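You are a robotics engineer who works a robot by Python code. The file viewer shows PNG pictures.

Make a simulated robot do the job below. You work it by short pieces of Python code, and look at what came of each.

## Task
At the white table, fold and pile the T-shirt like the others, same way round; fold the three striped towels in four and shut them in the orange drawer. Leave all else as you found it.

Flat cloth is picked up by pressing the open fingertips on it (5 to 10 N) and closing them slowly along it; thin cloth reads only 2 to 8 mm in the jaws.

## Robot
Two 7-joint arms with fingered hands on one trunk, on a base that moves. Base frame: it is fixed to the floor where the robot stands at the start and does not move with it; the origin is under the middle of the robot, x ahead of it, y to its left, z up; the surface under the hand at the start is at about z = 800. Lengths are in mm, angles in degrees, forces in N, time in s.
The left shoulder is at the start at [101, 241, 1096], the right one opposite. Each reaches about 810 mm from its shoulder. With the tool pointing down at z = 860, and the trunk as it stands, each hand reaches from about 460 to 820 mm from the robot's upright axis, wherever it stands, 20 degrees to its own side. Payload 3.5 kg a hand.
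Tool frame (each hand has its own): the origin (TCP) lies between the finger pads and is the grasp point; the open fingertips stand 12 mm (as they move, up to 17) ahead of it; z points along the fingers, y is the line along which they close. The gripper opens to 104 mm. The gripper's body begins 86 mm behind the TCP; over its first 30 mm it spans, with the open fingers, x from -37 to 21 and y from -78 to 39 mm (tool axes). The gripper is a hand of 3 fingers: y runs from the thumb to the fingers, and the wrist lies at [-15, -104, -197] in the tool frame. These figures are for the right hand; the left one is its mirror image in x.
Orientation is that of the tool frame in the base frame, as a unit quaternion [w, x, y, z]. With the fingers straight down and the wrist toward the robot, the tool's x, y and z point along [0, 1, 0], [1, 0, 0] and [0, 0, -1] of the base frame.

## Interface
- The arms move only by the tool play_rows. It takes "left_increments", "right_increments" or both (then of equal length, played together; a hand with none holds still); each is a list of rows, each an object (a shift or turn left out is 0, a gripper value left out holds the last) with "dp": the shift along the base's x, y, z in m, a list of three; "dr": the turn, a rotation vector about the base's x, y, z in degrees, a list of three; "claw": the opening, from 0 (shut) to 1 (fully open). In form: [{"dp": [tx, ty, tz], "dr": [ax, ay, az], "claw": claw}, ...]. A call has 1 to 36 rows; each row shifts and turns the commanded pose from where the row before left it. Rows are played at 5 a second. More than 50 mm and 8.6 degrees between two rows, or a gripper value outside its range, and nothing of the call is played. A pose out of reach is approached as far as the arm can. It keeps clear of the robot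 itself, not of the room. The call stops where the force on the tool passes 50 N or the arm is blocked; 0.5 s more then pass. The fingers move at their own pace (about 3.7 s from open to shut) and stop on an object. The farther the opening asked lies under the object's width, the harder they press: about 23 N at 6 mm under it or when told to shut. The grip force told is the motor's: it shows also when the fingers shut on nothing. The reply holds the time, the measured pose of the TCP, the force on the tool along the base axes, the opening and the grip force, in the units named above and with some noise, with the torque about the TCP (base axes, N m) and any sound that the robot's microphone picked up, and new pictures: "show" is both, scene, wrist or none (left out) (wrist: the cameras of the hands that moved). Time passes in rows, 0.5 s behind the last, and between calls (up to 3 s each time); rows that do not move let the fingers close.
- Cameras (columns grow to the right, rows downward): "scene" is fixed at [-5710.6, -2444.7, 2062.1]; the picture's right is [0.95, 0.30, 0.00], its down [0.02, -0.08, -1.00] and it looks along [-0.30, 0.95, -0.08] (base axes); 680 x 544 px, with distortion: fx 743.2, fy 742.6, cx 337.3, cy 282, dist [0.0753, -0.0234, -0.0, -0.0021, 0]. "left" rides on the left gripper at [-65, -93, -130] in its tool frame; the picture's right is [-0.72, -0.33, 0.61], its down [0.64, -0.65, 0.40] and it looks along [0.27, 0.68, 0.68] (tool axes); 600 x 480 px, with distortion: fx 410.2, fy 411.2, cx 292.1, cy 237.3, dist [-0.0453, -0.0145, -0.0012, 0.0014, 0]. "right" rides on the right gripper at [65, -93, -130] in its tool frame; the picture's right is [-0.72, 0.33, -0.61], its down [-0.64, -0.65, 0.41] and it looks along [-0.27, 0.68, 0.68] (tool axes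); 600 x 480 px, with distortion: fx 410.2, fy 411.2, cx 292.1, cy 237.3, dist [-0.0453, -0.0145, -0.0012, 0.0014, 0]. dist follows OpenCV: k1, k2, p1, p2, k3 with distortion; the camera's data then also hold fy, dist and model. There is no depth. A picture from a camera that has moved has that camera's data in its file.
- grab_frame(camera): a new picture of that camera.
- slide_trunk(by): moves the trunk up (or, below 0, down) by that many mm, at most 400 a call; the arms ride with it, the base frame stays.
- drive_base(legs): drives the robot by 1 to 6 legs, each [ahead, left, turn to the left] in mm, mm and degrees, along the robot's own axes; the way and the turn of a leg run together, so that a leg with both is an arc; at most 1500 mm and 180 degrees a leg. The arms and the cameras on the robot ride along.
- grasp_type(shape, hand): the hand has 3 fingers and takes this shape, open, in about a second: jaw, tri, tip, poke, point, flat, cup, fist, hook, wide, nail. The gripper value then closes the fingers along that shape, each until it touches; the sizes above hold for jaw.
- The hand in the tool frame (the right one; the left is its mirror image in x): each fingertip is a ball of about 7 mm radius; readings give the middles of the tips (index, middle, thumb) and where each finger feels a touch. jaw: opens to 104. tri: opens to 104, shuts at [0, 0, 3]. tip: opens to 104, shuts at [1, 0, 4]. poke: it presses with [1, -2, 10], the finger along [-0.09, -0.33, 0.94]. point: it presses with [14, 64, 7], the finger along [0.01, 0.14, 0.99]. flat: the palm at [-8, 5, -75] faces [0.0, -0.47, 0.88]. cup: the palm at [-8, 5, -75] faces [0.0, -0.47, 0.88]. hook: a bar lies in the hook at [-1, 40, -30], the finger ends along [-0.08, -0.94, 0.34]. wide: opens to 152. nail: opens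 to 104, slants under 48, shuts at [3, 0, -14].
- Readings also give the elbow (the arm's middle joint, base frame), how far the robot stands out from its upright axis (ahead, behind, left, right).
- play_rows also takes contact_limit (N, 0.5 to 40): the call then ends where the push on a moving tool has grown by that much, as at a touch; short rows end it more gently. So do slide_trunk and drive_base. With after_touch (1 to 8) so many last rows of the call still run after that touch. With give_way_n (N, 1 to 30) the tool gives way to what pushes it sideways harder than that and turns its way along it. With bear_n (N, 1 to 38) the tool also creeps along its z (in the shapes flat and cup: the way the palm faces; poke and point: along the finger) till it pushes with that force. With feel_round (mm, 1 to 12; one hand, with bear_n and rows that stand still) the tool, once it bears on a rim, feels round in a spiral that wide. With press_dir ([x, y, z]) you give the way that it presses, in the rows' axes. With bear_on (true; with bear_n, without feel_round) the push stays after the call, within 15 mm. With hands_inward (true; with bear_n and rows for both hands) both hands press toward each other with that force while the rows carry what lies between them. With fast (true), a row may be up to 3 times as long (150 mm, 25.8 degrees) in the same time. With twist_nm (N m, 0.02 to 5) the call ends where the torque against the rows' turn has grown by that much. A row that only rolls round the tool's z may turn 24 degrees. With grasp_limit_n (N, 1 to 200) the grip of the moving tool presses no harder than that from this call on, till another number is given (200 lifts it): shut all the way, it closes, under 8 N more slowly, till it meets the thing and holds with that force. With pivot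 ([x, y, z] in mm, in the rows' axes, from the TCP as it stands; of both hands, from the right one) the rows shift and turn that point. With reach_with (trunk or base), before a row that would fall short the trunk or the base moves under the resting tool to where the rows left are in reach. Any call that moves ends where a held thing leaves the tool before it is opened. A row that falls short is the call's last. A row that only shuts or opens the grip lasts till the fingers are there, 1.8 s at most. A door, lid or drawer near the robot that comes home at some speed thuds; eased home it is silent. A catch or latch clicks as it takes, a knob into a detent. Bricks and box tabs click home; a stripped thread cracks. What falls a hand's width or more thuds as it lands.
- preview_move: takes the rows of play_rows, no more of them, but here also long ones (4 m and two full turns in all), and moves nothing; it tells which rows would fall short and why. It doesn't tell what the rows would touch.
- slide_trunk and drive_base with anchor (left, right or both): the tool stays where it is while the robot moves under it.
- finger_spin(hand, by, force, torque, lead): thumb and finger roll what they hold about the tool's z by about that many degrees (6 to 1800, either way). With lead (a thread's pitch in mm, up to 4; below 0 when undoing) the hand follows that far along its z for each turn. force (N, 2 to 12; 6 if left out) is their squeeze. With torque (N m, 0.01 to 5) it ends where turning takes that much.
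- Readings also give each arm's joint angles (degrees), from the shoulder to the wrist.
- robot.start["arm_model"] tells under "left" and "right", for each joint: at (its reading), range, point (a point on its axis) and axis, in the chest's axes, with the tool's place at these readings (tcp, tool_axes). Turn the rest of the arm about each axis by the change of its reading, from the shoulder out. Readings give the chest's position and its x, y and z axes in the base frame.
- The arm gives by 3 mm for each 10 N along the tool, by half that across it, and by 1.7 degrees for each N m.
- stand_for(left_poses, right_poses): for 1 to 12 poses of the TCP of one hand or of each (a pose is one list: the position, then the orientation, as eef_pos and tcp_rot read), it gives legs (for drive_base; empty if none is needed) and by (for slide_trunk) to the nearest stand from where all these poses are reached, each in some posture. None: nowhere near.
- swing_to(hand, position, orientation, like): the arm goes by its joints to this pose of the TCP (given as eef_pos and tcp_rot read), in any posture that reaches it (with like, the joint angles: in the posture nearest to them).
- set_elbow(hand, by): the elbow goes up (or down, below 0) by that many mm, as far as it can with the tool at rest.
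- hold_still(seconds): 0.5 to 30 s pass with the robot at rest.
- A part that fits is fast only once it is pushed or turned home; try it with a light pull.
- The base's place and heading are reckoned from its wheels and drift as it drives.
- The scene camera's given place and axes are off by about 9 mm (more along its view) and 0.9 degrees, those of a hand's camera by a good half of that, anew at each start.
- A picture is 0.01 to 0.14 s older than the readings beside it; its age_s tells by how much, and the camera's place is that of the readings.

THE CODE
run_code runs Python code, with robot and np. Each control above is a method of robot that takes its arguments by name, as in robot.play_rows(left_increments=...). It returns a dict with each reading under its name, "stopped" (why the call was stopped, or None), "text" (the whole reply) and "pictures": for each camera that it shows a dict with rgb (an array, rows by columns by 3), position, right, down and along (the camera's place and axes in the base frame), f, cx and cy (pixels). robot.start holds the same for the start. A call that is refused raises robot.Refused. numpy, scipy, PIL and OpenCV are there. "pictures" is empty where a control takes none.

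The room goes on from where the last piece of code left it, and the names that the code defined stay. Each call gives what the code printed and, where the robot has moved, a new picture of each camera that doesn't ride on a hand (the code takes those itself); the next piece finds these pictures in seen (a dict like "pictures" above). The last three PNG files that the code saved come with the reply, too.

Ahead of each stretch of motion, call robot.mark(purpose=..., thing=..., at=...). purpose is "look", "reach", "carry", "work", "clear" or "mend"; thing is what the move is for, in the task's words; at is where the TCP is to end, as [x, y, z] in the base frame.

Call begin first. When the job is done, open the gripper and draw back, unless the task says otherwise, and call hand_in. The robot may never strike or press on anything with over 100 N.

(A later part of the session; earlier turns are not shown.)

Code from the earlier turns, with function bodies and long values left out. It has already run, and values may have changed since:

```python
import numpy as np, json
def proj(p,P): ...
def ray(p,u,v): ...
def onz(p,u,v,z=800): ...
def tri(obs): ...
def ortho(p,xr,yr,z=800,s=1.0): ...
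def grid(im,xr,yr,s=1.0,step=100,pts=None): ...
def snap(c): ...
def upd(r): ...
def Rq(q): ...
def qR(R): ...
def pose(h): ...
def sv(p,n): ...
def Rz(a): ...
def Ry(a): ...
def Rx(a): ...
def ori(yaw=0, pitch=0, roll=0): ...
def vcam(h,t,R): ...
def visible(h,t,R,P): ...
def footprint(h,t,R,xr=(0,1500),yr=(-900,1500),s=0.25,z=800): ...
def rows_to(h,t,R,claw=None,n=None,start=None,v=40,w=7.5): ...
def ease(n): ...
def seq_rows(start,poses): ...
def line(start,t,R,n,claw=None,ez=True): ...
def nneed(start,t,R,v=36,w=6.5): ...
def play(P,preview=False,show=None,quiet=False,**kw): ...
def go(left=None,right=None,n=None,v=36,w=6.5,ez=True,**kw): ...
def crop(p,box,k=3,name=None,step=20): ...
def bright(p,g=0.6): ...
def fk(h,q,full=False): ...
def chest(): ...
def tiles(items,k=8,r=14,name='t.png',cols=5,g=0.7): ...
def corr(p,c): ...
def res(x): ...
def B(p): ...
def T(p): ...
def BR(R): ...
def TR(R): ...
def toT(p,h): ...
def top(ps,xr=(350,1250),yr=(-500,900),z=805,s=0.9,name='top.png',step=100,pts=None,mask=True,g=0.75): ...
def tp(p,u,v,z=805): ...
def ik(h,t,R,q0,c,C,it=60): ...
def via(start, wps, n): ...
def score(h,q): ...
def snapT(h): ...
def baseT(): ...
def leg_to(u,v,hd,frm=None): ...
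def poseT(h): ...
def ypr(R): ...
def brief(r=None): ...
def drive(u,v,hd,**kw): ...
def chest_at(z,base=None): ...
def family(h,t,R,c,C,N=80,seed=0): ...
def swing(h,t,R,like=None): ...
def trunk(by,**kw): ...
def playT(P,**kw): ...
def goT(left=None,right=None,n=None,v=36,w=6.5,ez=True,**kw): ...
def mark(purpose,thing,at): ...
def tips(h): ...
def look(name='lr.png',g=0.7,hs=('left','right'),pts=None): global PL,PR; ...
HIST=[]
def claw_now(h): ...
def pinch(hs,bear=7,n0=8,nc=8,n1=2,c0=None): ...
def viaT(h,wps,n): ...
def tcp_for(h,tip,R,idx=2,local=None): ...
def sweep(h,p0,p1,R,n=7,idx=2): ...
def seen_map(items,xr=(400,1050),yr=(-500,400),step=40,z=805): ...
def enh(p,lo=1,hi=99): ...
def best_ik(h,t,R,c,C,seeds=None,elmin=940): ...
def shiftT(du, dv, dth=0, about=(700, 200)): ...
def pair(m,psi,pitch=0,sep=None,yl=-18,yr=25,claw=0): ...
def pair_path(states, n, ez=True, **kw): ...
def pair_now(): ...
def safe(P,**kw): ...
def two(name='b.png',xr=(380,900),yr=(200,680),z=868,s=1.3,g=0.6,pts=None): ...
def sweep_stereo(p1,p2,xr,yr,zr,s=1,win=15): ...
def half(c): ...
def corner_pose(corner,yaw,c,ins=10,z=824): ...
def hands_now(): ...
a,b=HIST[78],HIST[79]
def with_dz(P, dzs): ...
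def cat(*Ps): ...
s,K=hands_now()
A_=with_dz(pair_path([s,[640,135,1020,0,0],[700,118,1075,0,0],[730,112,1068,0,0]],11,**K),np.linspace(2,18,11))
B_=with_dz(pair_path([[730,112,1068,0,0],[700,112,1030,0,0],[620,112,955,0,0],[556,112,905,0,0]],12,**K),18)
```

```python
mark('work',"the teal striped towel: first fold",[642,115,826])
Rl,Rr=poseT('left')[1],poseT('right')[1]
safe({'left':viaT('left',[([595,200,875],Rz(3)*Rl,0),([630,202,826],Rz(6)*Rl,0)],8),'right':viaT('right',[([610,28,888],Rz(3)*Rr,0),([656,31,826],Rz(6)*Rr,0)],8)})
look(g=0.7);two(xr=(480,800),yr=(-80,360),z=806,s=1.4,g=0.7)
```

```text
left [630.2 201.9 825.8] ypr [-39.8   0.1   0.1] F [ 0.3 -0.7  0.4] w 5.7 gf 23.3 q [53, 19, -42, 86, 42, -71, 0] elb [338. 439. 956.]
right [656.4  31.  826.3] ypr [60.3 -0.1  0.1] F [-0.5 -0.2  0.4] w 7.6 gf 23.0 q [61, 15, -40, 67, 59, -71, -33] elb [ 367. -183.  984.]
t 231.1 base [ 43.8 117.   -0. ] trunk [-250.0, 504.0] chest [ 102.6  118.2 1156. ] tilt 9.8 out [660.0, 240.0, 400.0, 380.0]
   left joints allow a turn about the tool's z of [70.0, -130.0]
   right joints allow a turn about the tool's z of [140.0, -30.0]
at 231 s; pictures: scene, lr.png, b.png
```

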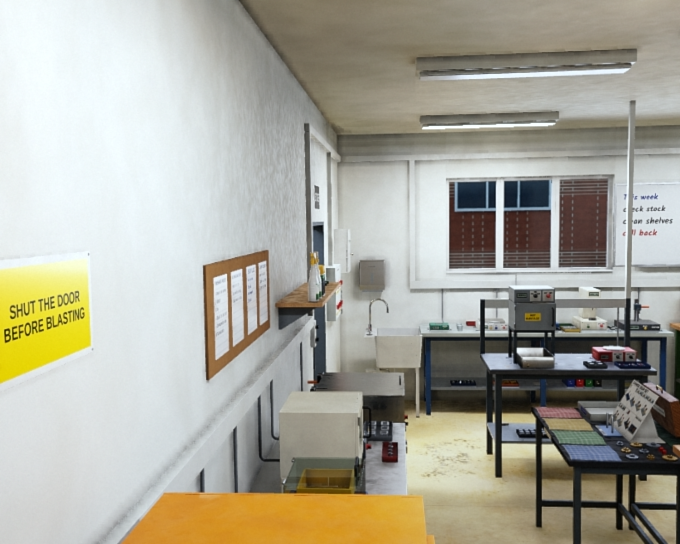

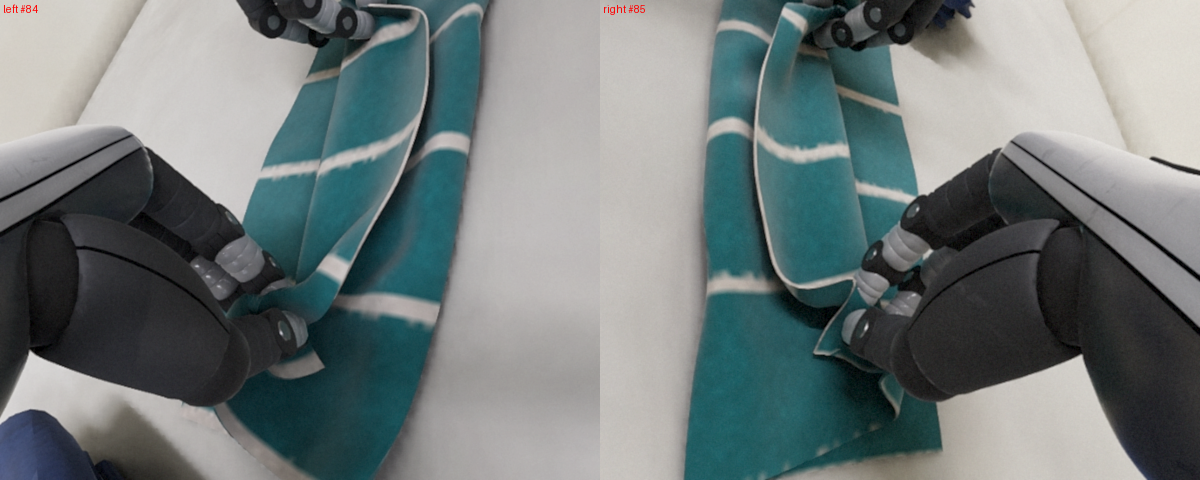

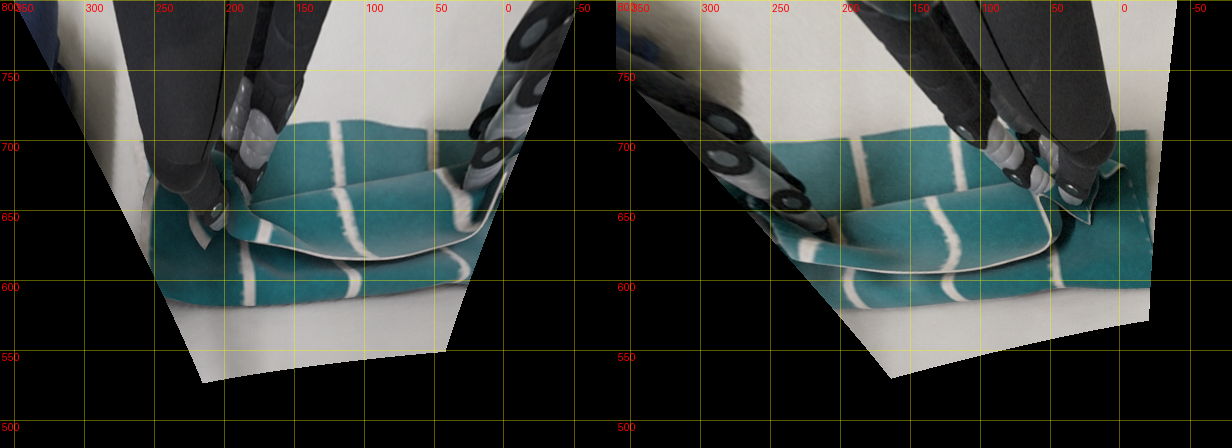

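```python
Rl,Rr=poseT('left')[1],poseT('right')[1]
safe({'left':viaT('left',[([612,201,830],Rl,0),([598,201,826],Rl,0)],5),'right':viaT('right',[([634,30,830],Rr,0),([616,29,826],Rr,0)],5)})
look(g=0.7);two(xr=(480,800),yr=(-80,360),z=806,s=1.4,g=0.7)
```

```text
left [598.2 201.  825.5] ypr [-39.7   0.2   0.1] F [ 0.2 -1.1  0.5] w 5.7 gf 22.8 q [49, 22, -42, 96, 40, -74, 4] elb [321. 452. 944.]
right [616.5  28.6 825.9] ypr [60.2 -0.1  0.1] F [0.5 0.5 0.5] w 7.6 gf 22.5 q [55, 20, -40, 82, 58, -73, -25] elb [ 343. -209.  963.]
t 232.7 base [ 43.8 117.   -0. ] trunk [-250.0, 504.0] chest [ 102.8  118.3 1155.9] tilt 9.9 out [620.0, 240.0, 410.0, 400.0]
   left joints allow a turn about the tool's z of [90.0, -120.0]
   right joints allow a turn about the tool's z of [160.0, -60.0]
at 233 s; pictures: scene, lr.png, b.png
```

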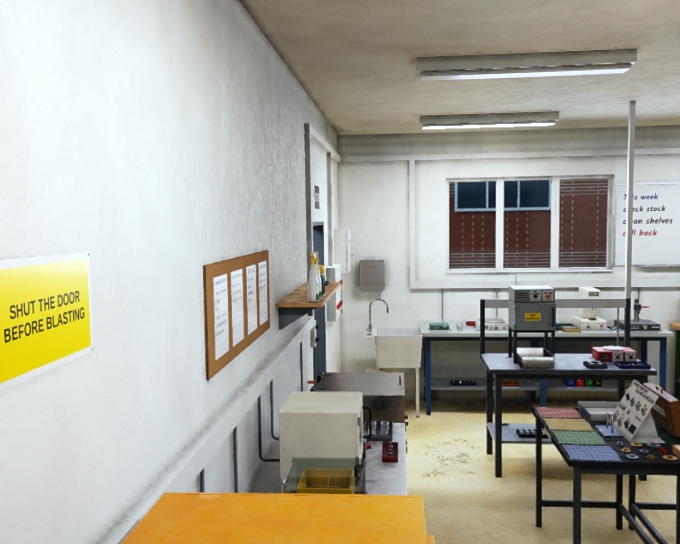

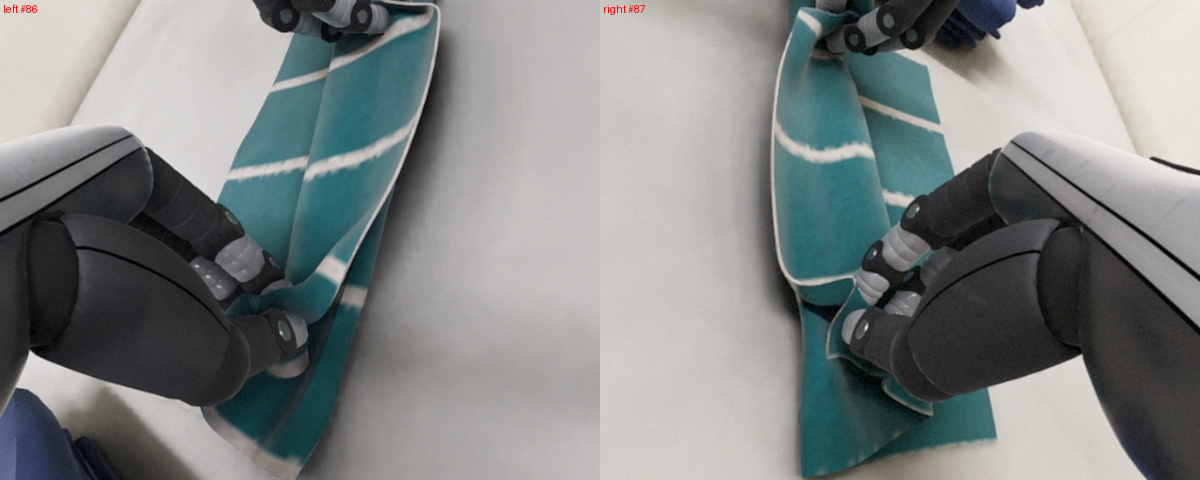

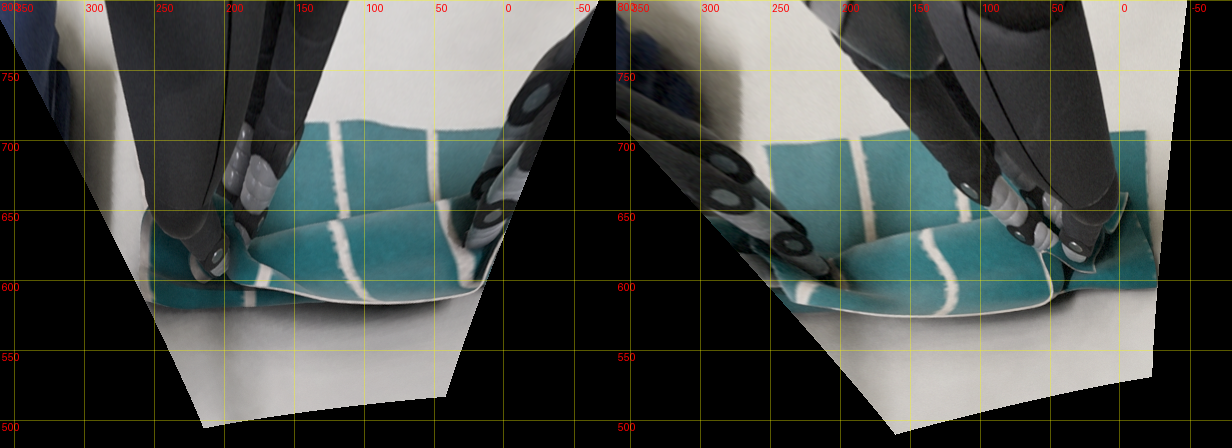

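```python
mark('mend',"the teal striped towel: set the first fold in the middle",[625,115,826])
Rl0,Rr0=ori(-45.7),ori(54.2)
safe({'left':viaT('left',[([585,199,865],Rl0,0),([550,198.5,888],Rl0,0),([533,198,872],Rl0,0)],9),'right':viaT('right',[([595,27,878],Rr0,0),([553,25.7,906],Rr0,0),([538,25,888],Rr0,0)],9)},quiet=True)
look('lr1.png',g=0.7);two('a.png',xr=(480,800),yr=(-80,360),z=803,s=1.4,g=0.7)
safe({'left':viaT('left',[([565,199,852],Rz(3)*Rl0,0),([600,201,826],Rz(5)*Rl0,0)],7),'right':viaT('right',[([580,27,862],Rz(3)*Rr0,0),([620,29,826],Rz(5)*Rr0,0)],7)})
look(g=0.7);two(xr=(480,800),yr=(-80,360),z=806,s=1.4,g=0.7)
```

```text
left [601.  201.  826.2] ypr [-41.1   0.1  -0.3] F [-0.3 -0.9  0.2] w 5.7 gf 23.1 q [51, 22, -43, 94, 42, -73, 3] elb [325. 454. 949.]
right [620.1  29.9 825.4] ypr [58.8  0.3  0.2] F [-0.4  0.1  0.5] w 7.6 gf 23.4 q [55, 21, -41, 82, 58, -72, -24] elb [ 344. -210.  966.]
t 237.0 base [ 43.8 117.   -0. ] trunk [-250.0, 504.0] chest [ 102.8  118.3 1155.8] tilt 9.9 out [620.0, 240.0, 410.0, 400.0]
   left joints allow a turn about the tool's z of [90.0, -120.0]
   right joints allow a turn about the tool's z of [160.0, -60.0]
at 237 s; pictures: scene, a.png, lr.png, b.png
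```

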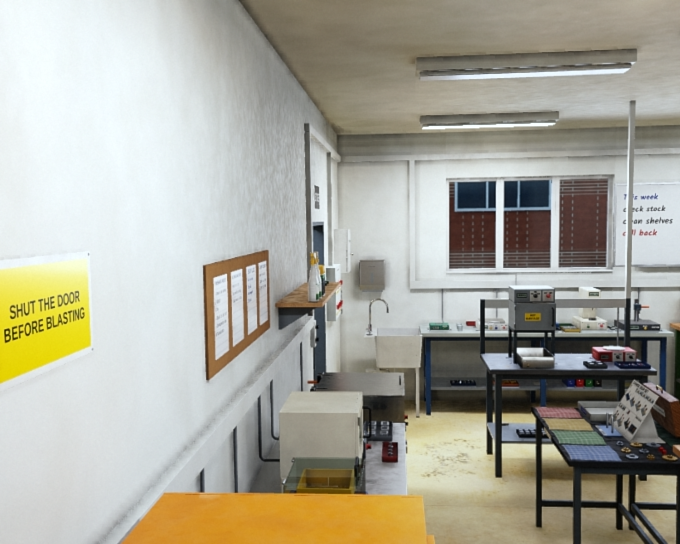

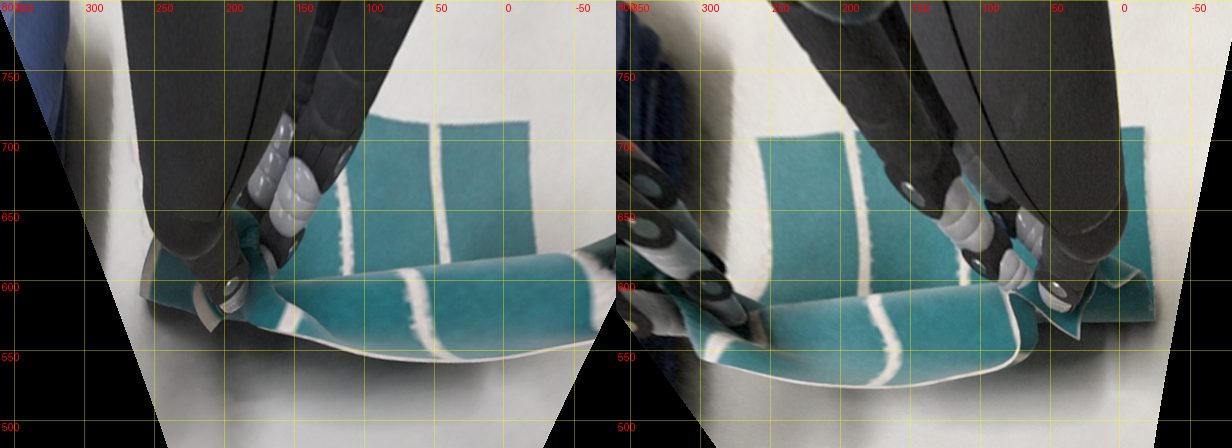

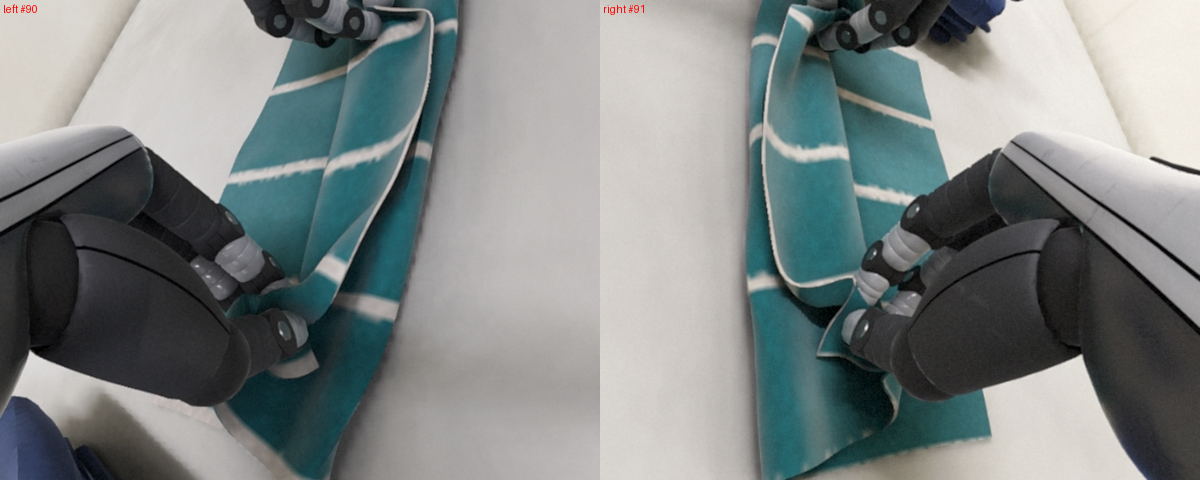

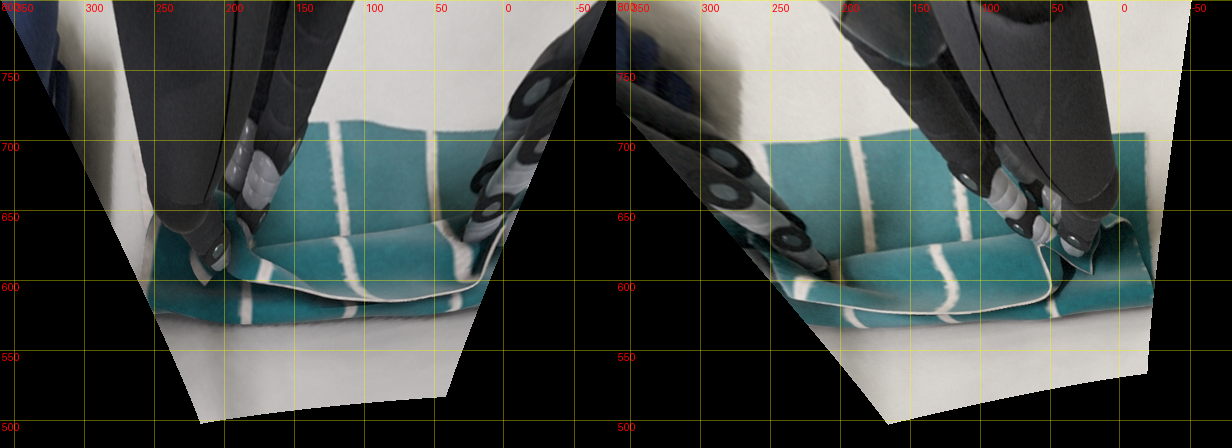

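```python
mark('work',"the teal striped towel: let go and brush the edge forward",[700,115,830])
P={}
for h,yw in(('left',-25),('right',30)):
    t,R=poseT(h);P[h]=line((t,R),t+[8,0,0],R,2,0.35,False)+line((t+[8,0,0],R),t+[10,0,2],ori(yw,8),5,0.35,False)
safe(P)
look(g=0.7);two(xr=(480,800),yr=(-80,360),z=806,s=1.4,g=0.7)
```

```text
left [611.  200.9 829. ] ypr [-24.6   7.9   0.2] F [ 0.3 -0.8 -0.3] w 37.2 gf 0.0 q [44, 21, -41, 101, 23, -70, 21] elb [301. 448. 925.]
right [630.8  29.  828.2] ypr [29.8  7.8 -0.2] F [-0.3 -0.1 -0.8] w 36.1 gf 0.1 q [46, 20, -38, 95, 30, -67, 11] elb [ 310. -209.  930.]
t 238.9 base [ 43.8 117.   -0. ] trunk [-250.0, 504.0] chest [ 102.8  118.2 1155.8] tilt 9.9 out [650.0, 240.0, 400.0, 400.0]
   left joints allow a turn about the tool's z of [120.0, -120.0]
   right joints allow a turn about the tool's z of [140.0, -100.0]
at 239 s; pictures: scene, lr.png, b.png
```

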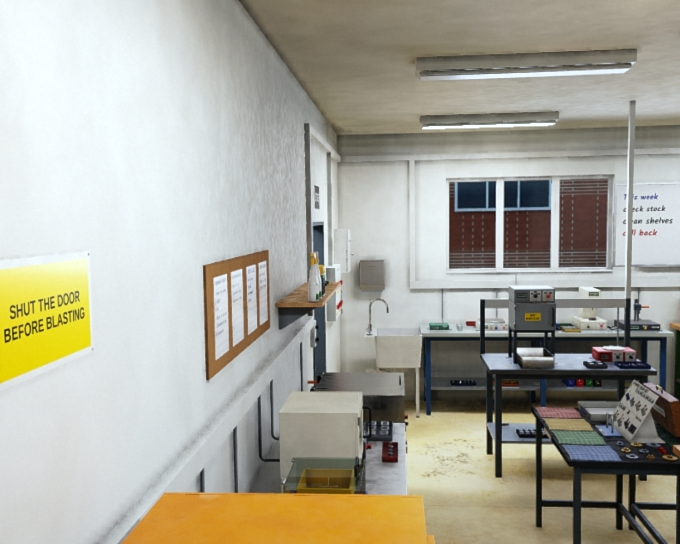

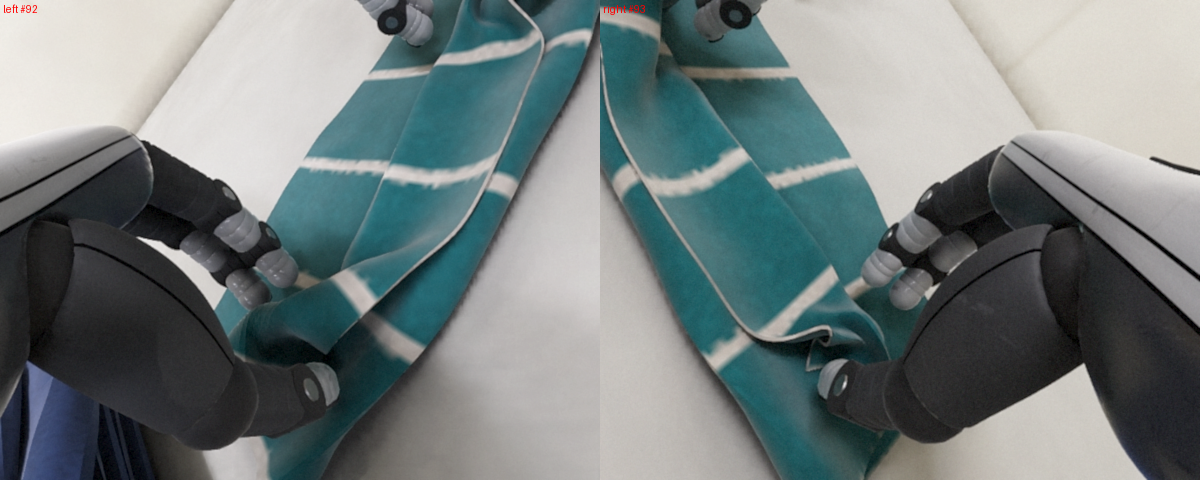

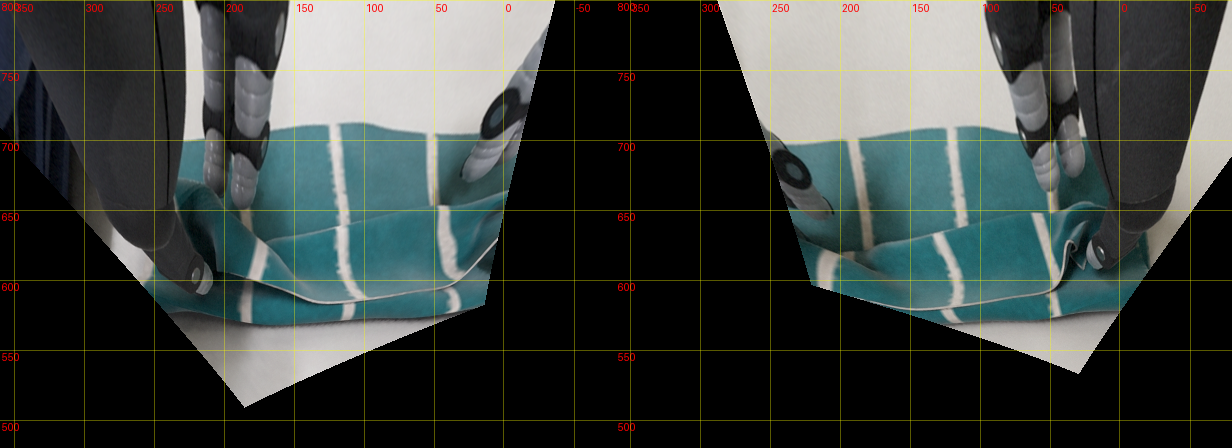

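```python
def brush(h,p0,p1,R,n=10,n0=3,idx=2,claw=None):
    a=tcp_for(h,p0,R,idx);b=tcp_for(h,p1,R,idx)
    return line(poseT(h),a,R,n0,claw,False)+line((a,R),b,R,n,claw,False)
Pl=brush('left',[590,208,817],[722,234,815.5],ori(-8,22),12)
Pr=brush('right',[606,22,817],[730,2,815.5],ori(10,22),12)
Pl+=via(Pl[-1],[([715,235,900],ori(-10,10)),([560,235,1000],ori(-15,-10))],9);Pr+=via(Pr[-1],[([720,0,900],ori(10,10)),([560,-20,1000],ori(15,-10))],9)
safe({'left':Pl,'right':Pr})
look(g=0.7);two(xr=(480,800),yr=(-80,360),z=806,s=1.4,g=0.7)
```

```text
left [559.4 235.9 999.2] ypr [-14.8  -9.7  -0.1] F [0.2 0.4 0.2] w 37.2 gf 0.0 q [70, 21, -39, 108, 46, -113, 38] elb [ 383.  451. 1030.]
right [559.4 -19.3 999.9] ypr [15.3 -9.9 -0.3] F [-0.1 -0.5 -0.2] w 36.1 gf 0.0 q [70, 24, -37, 109, 48, -113, 36] elb [ 378. -228. 1030.]
t 244.2 base [ 43.8 117.   -0. ] trunk [-250.0, 504.0] chest [ 102.7  118.2 1156.4] tilt 9.8 out [590.0, 240.0, 400.0, 420.0]
   left joints allow a turn about the tool's z of [120.0, -130.0]
   right joints allow a turn about the tool's z of [140.0, -120.0]
at 244 s; pictures: scene, lr.png, b.png
```

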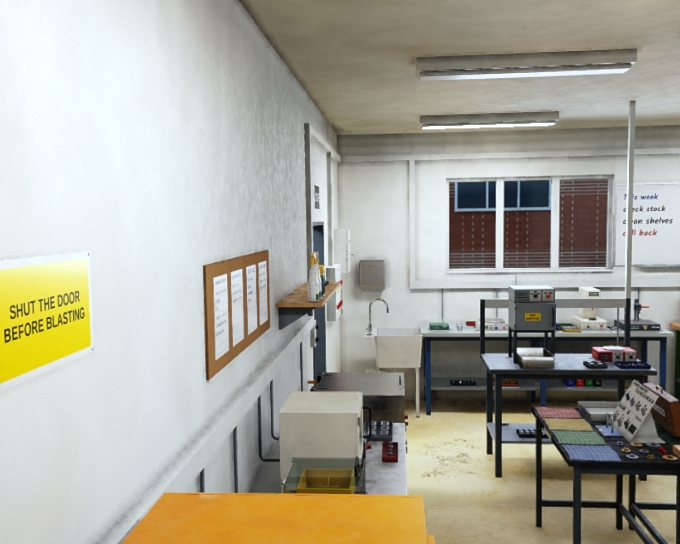

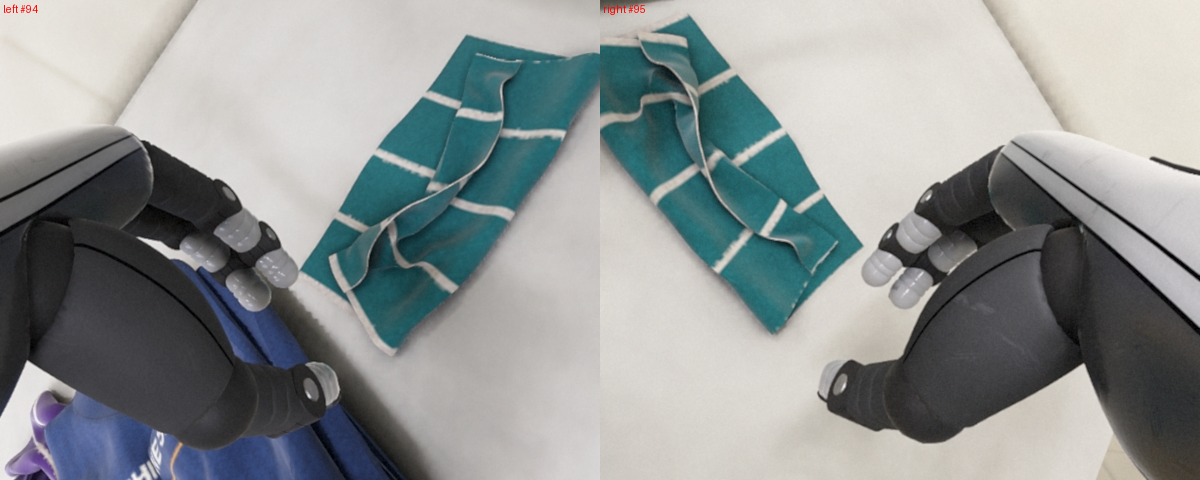

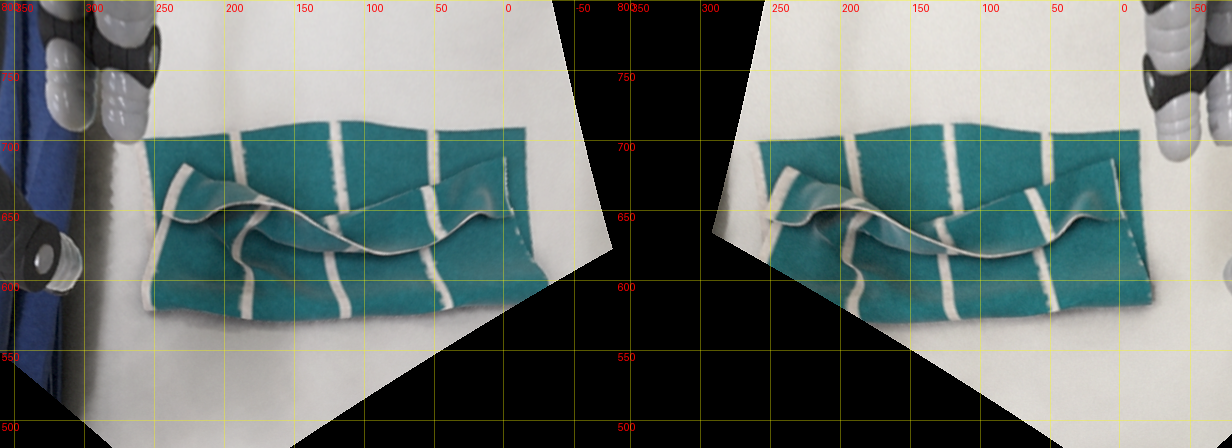

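```python
Rl=ori(-15,22);Rr=ori(15,22)
a=tcp_for('left',[600,200,817],Rl);b=tcp_for('left',[735,205,813.5],Rl)
Pl=via(poseT('left'),[(a+[-5,0,45],Rl),(a,Rl)],8)+line((a,Rl),b,Rl,14,None,False)
a=tcp_for('right',[598,38,816],Rr);b=tcp_for('right',[738,34,813.5],Rr)
Pr=via(poseT('right'),[(a+[-5,0,45],Rr),(a,Rr)],8)+line((a,Rr),b,Rr,14,None,False)
safe({'left':Pl,'right':Pr},quiet=True)
look('lr1.png',g=0.7)
safe({'left':via(Pl[-1],[([735,210,890],ori(-12,10)),([580,215,960],ori(-15,-10))],9),'right':via(Pr[-1],[([735,25,890],ori(12,10)),([580,10,960],ori(15,-10))],9)})
look(g=0.7);two(xr=(480,800),yr=(-80,360),z=806,s=1.4,g=0.7)
```

```text
left [579.6 215.5 959.9] ypr [-14.9  -9.8   0.1] F [0.6 0.6 0. ] w 37.2 gf 0.0 q [72, 22, -49, 102, 46, -102, 40] elb [ 385.  453. 1035.]
right [580.2   9.7 959.5] ypr [14.6 -9.8  0.2] F [ 0.1 -0.1 -0.1] w 36.1 gf 0.1 q [71, 24, -48, 103, 47, -102, 40] elb [ 381. -225. 1033.]
t 251.8 base [ 43.8 117.   -0. ] trunk [-250.0, 504.0] chest [ 102.5  118.2 1156.6] tilt 9.8 out [610.0, 240.0, 410.0, 420.0]
   left joints allow a turn about the tool's z of [110.0, -120.0]
   right joints allow a turn about the tool's z of [130.0, -110.0]
at 252 s; pictures: scene, lr1.png, lr.png, b.png
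```

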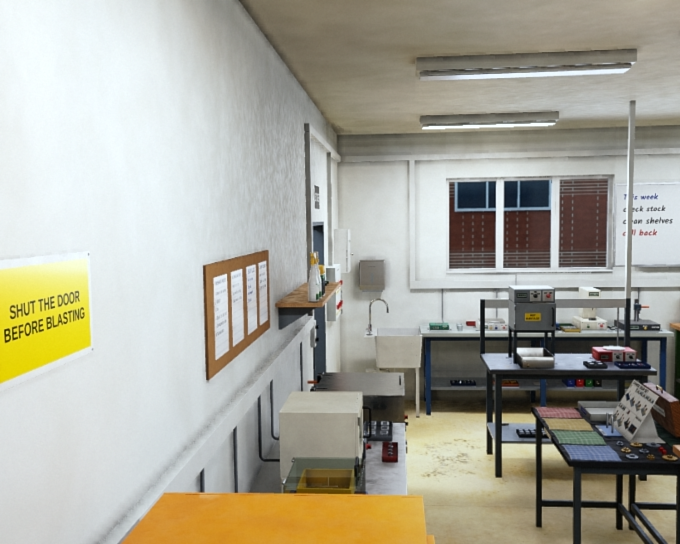

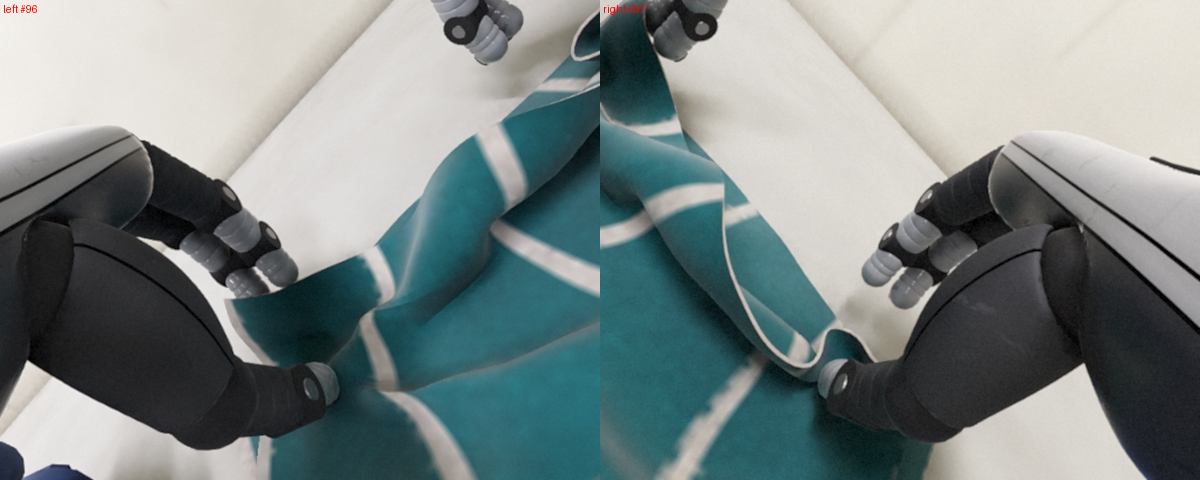

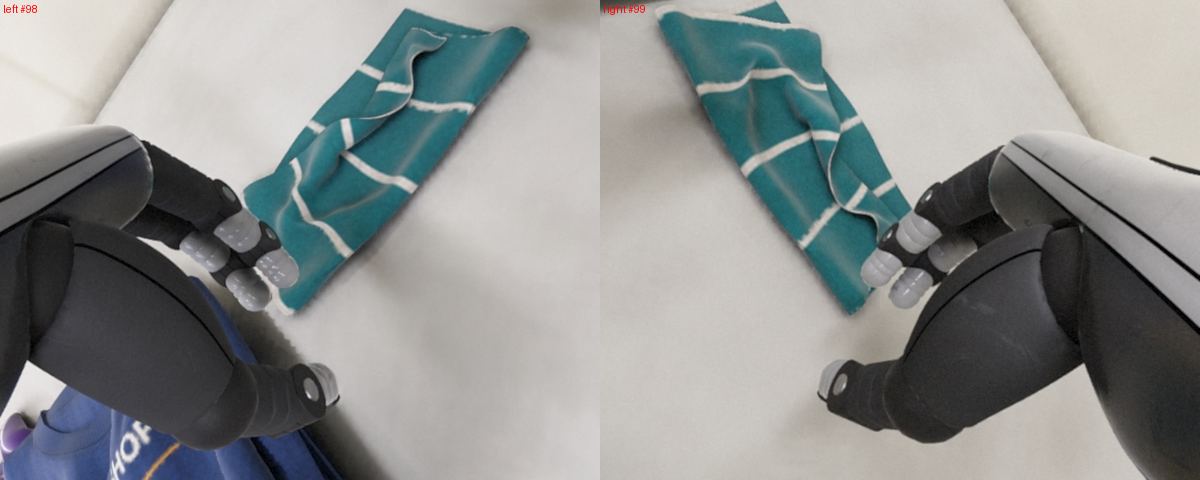

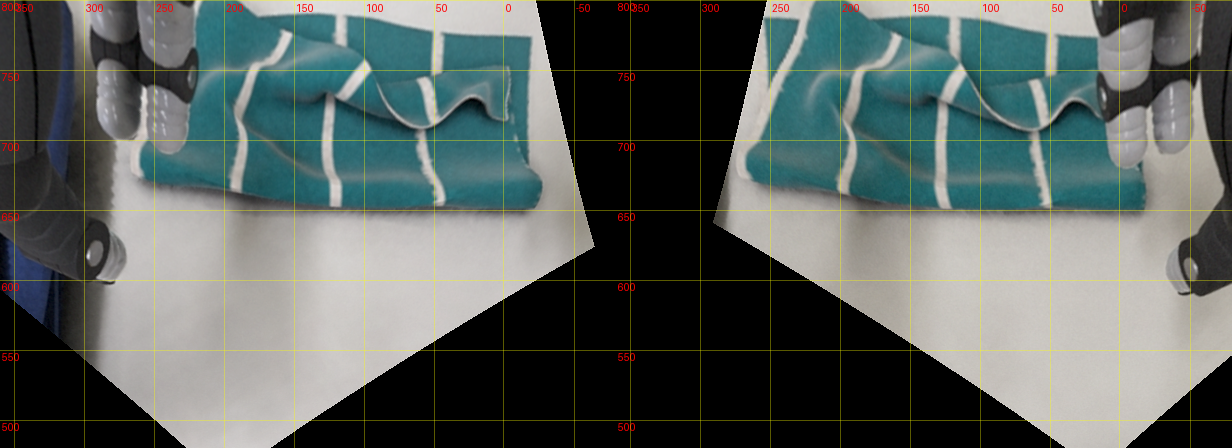

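```python
two(xr=(600,860),yr=(-60,320),z=808,s=1.7,g=0.8)
crop(PL,(220,0,560,330),3,'a.png');crop(PR,(40,0,340,330),3,'c.png')
```

```text
at 252 s; pictures: b.png, a.png, c.png
```

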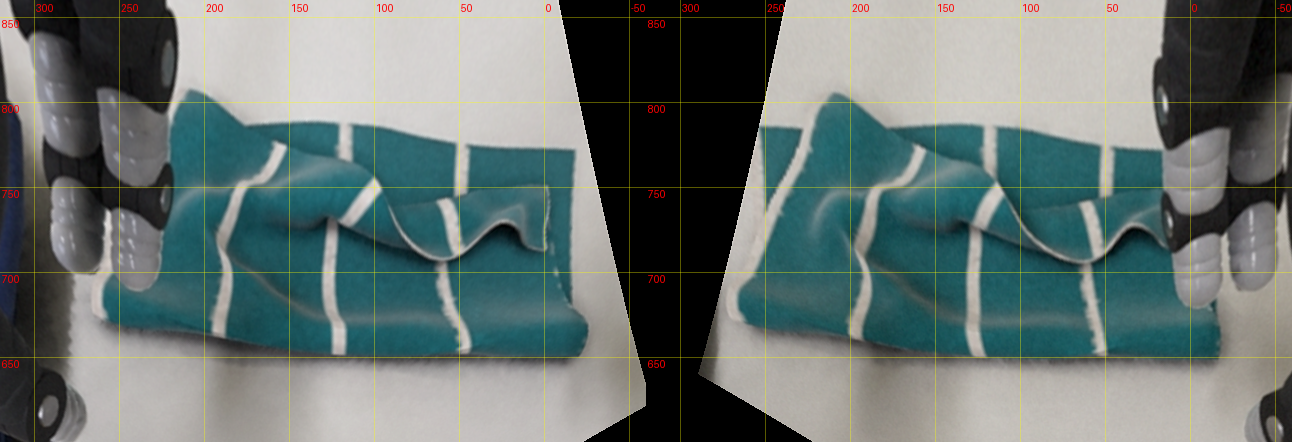

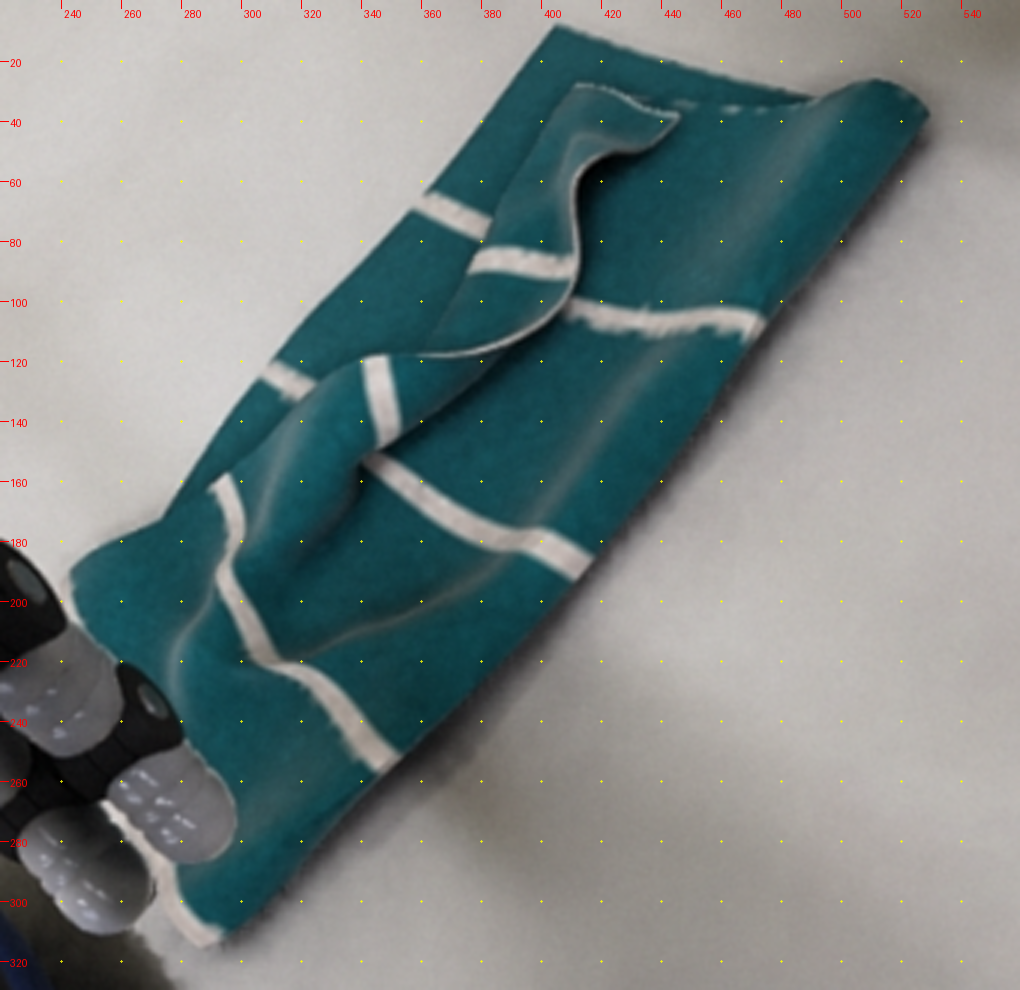

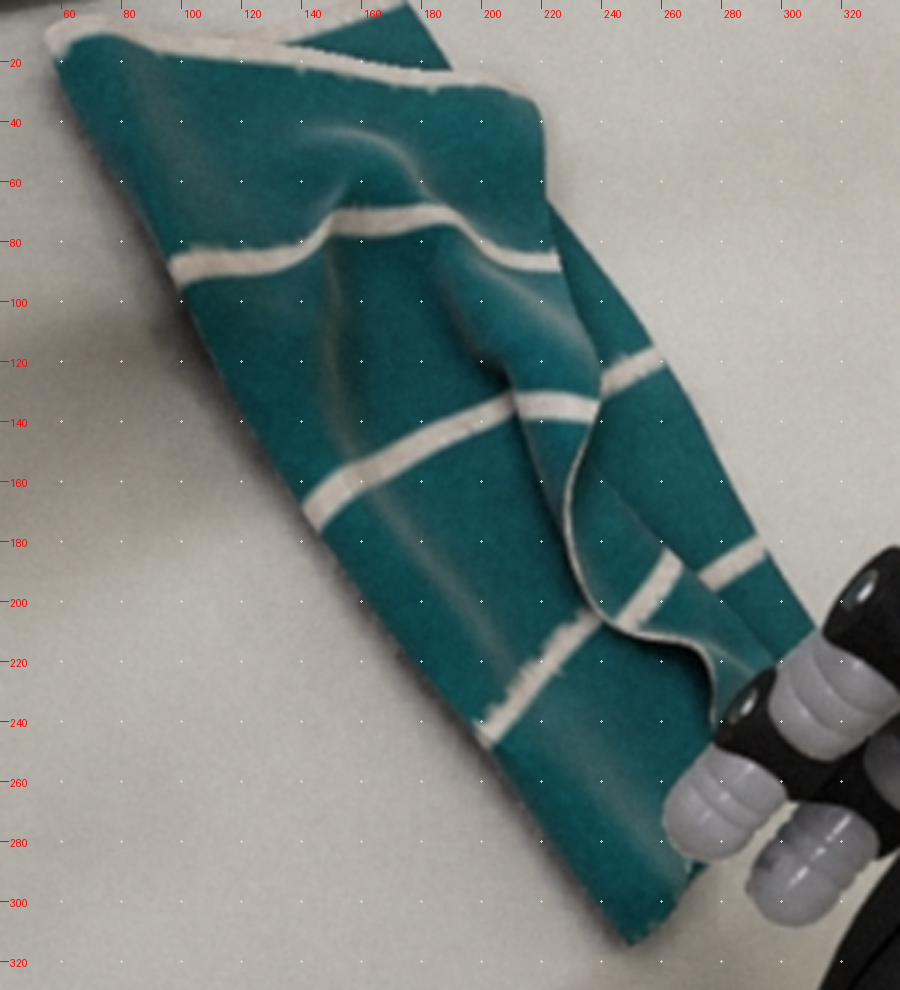

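```python
def spread_rows(yaw,c0=0.1,c1=0.95,n=18,n0=6,n1=2):
    d=BR(Rz(yaw)).apply([1,0,0]);step=(c1-c0)*104/2/n/1000
    return [{}]*n0+[dict(dp=[float(a) for a in d*step],claw=float(c0+(c1-c0)*(i+1)/n)) for i in range(n)]+[{}]*n1
def spread_start(thumb,yaw,c0=0.1,z=830):
    t=np.array([thumb[0],thumb[1],z],float)+Rz(yaw).apply([half(c0),0,0]);return t
mark('work',"the teal striped towel: smooth the top edge out",[730,35,815])
g=spread_start([674,35],0)
safe({'right':viaT('right',[(g+[0,0,40],ori(0),0.1),(g,ori(0),0.1)],7),'left':viaT('left',[([640,250,930],ori(-45,-5),0.1)],7)},quiet=True)
r=upd(robot.play_rows(right_increments=spread_rows(0),bear_n=3));brief(r)
look(g=0.8);two(xr=(600,860),yr=(-60,320),z=808,s=1.7,g=0.8)
```

```text
left [640.  249.5 930.3] ypr [-45.   -5.2   0. ] F [-0.3 -0.   0.2] w 9.4 gf 0.1 q [71, 26, -46, 84, 61, -83, -4] elb [ 378.  473. 1035.]
right [731.6  34.9 813.6] ypr [0.5 0.4 0. ] F [-0.6  0.2  3.4] w 96.0 gf 1.1 q [69, 7, -56, 55, 25, -64, 42] elb [ 392. -134. 1012.]
t 259.4 base [ 43.8 117.   -0. ] trunk [-250.0, 504.0] chest [ 102.3  118.4 1155.6] tilt 9.8 out [760.0, 240.0, 430.0, 330.0]
   left_mean force [-0.04, 0.0, 0.14]
   right_mean force [-0.33, -0.36, 3.02]
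   right joints allow a turn about the tool's z of [40.0, -50.0]
at 260 s; pictures: scene, lr.png, b.png
```

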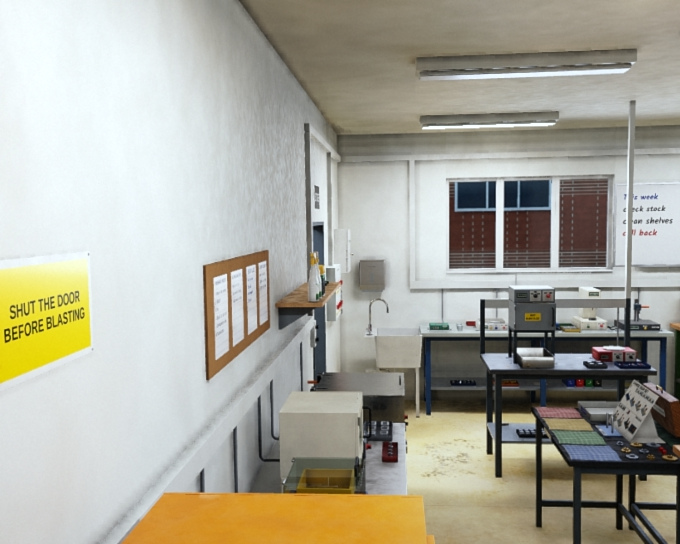

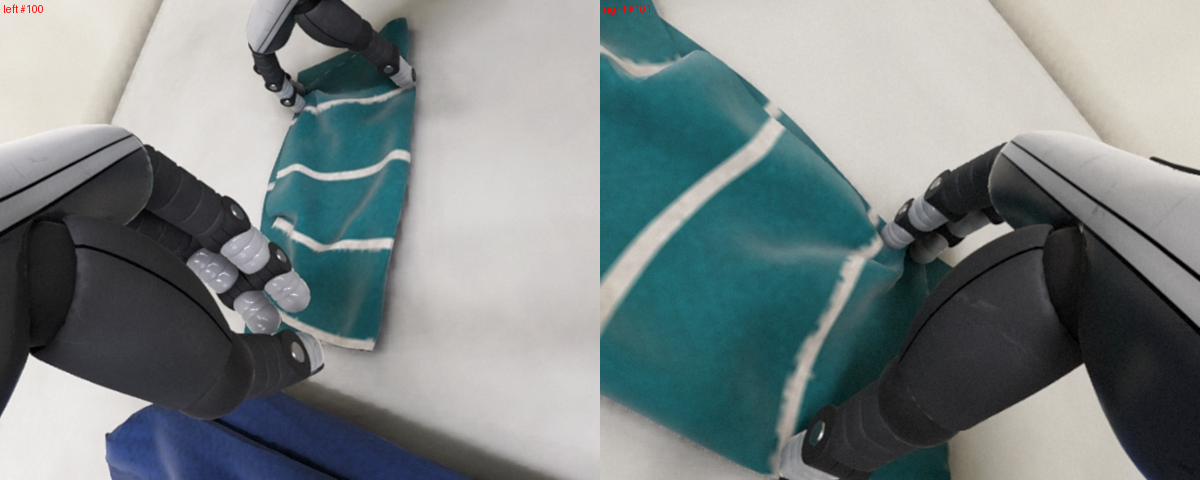

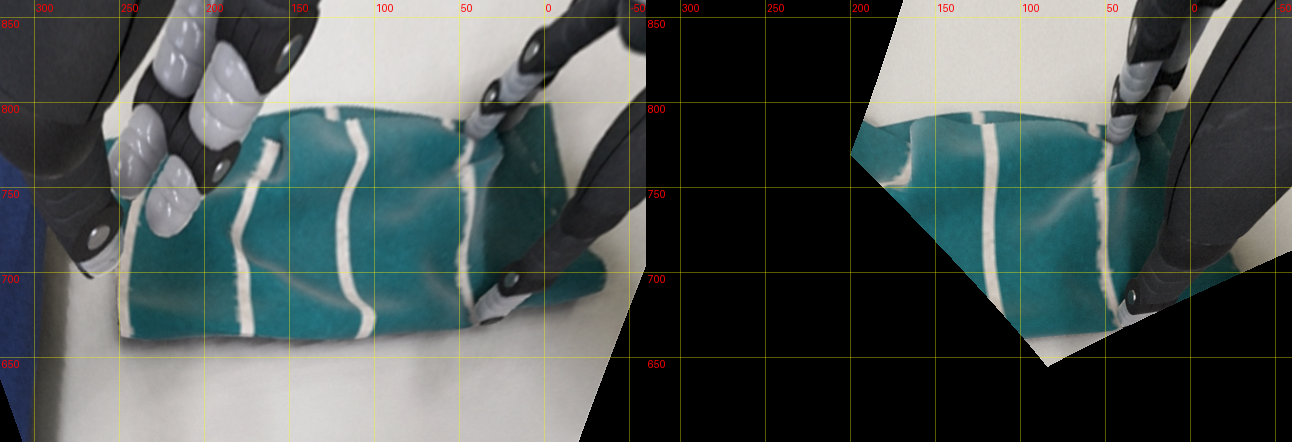

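```python
g=spread_start([680,190],14,z=832)
mark('work',"the teal striped towel: smooth the top edge out",[735,205,815])
safe({'right':viaT('right',[([728,30,860],ori(0),0.9),([640,-40,950],ori(35,-5),0.75)],10),'left':viaT('left',[(g+[0,0,45],ori(5),0.1),(g,ori(14),0.1)],10)},quiet=True)
r=upd(robot.play_rows(left_increments=spread_rows(14),bear_n=3));brief(r)
look('lr1.png',g=0.8)
safe({'left':viaT('left',[([730,205,870],ori(10),0.9),([630,215,970],ori(-15,-10),0.75)],8)})
look(g=0.8);two(xr=(600,860),yr=(-60,320),z=808,s=1.7,g=0.8)
```

```text
left [736.  203.8 811.8] ypr [14.   0.3  0.2] F [0.5 0.4 3. ] w 94.3 gf 0.1 q [70, 1, -55, 48, 16, -69, 56] elb [ 393.  341. 1019.]
right [638.9 -40.3 947.4] ypr [34.8 -5.4 -0.1] F [0.4 0.2 0.2] w 78.8 gf 0.0 q [72, 30, -46, 89, 58, -84, 7] elb [ 372. -256. 1045.]
t 268.0 base [ 43.8 117.   -0. ] trunk [-250.0, 504.0] chest [ 102.3  118.2 1156.6] tilt 9.8 out [770.0, 240.0, 310.0, 450.0]
   left_mean force [-0.17, -0.01, 2.21]
   right_mean force [0.32, 0.29, 0.19]
   left joints allow a turn about the tool's z of [60.0, -20.0]
left [629.9 215.6 967.9] ypr [-15.2 -10.1   0.1] F [0.2 0.2 0.4] w 78.1 gf 0.0 q [75, 17, -46, 87, 44, -99, 31] elb [ 398.  426. 1048.]
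right [639.  -40.4 947.3] ypr [34.8 -5.5 -0. ] F [ 0.1 -0.2  0.2] w 78.8 gf 0.0 q [72, 30, -46, 89, 58, -84, 7] elb [ 372. -256. 1045.]
t 270.2 base [ 43.8 117.   -0. ] trunk [-251.0, 504.0] chest [ 102.4  118.2 1156.6] tilt 9.8 out [670.0, 240.0, 380.0, 450.0]
   left joints allow a turn about the tool's z of [80.0, -100.0]
at 270 s; pictures: scene, lr1.png, lr.png, b.png
```

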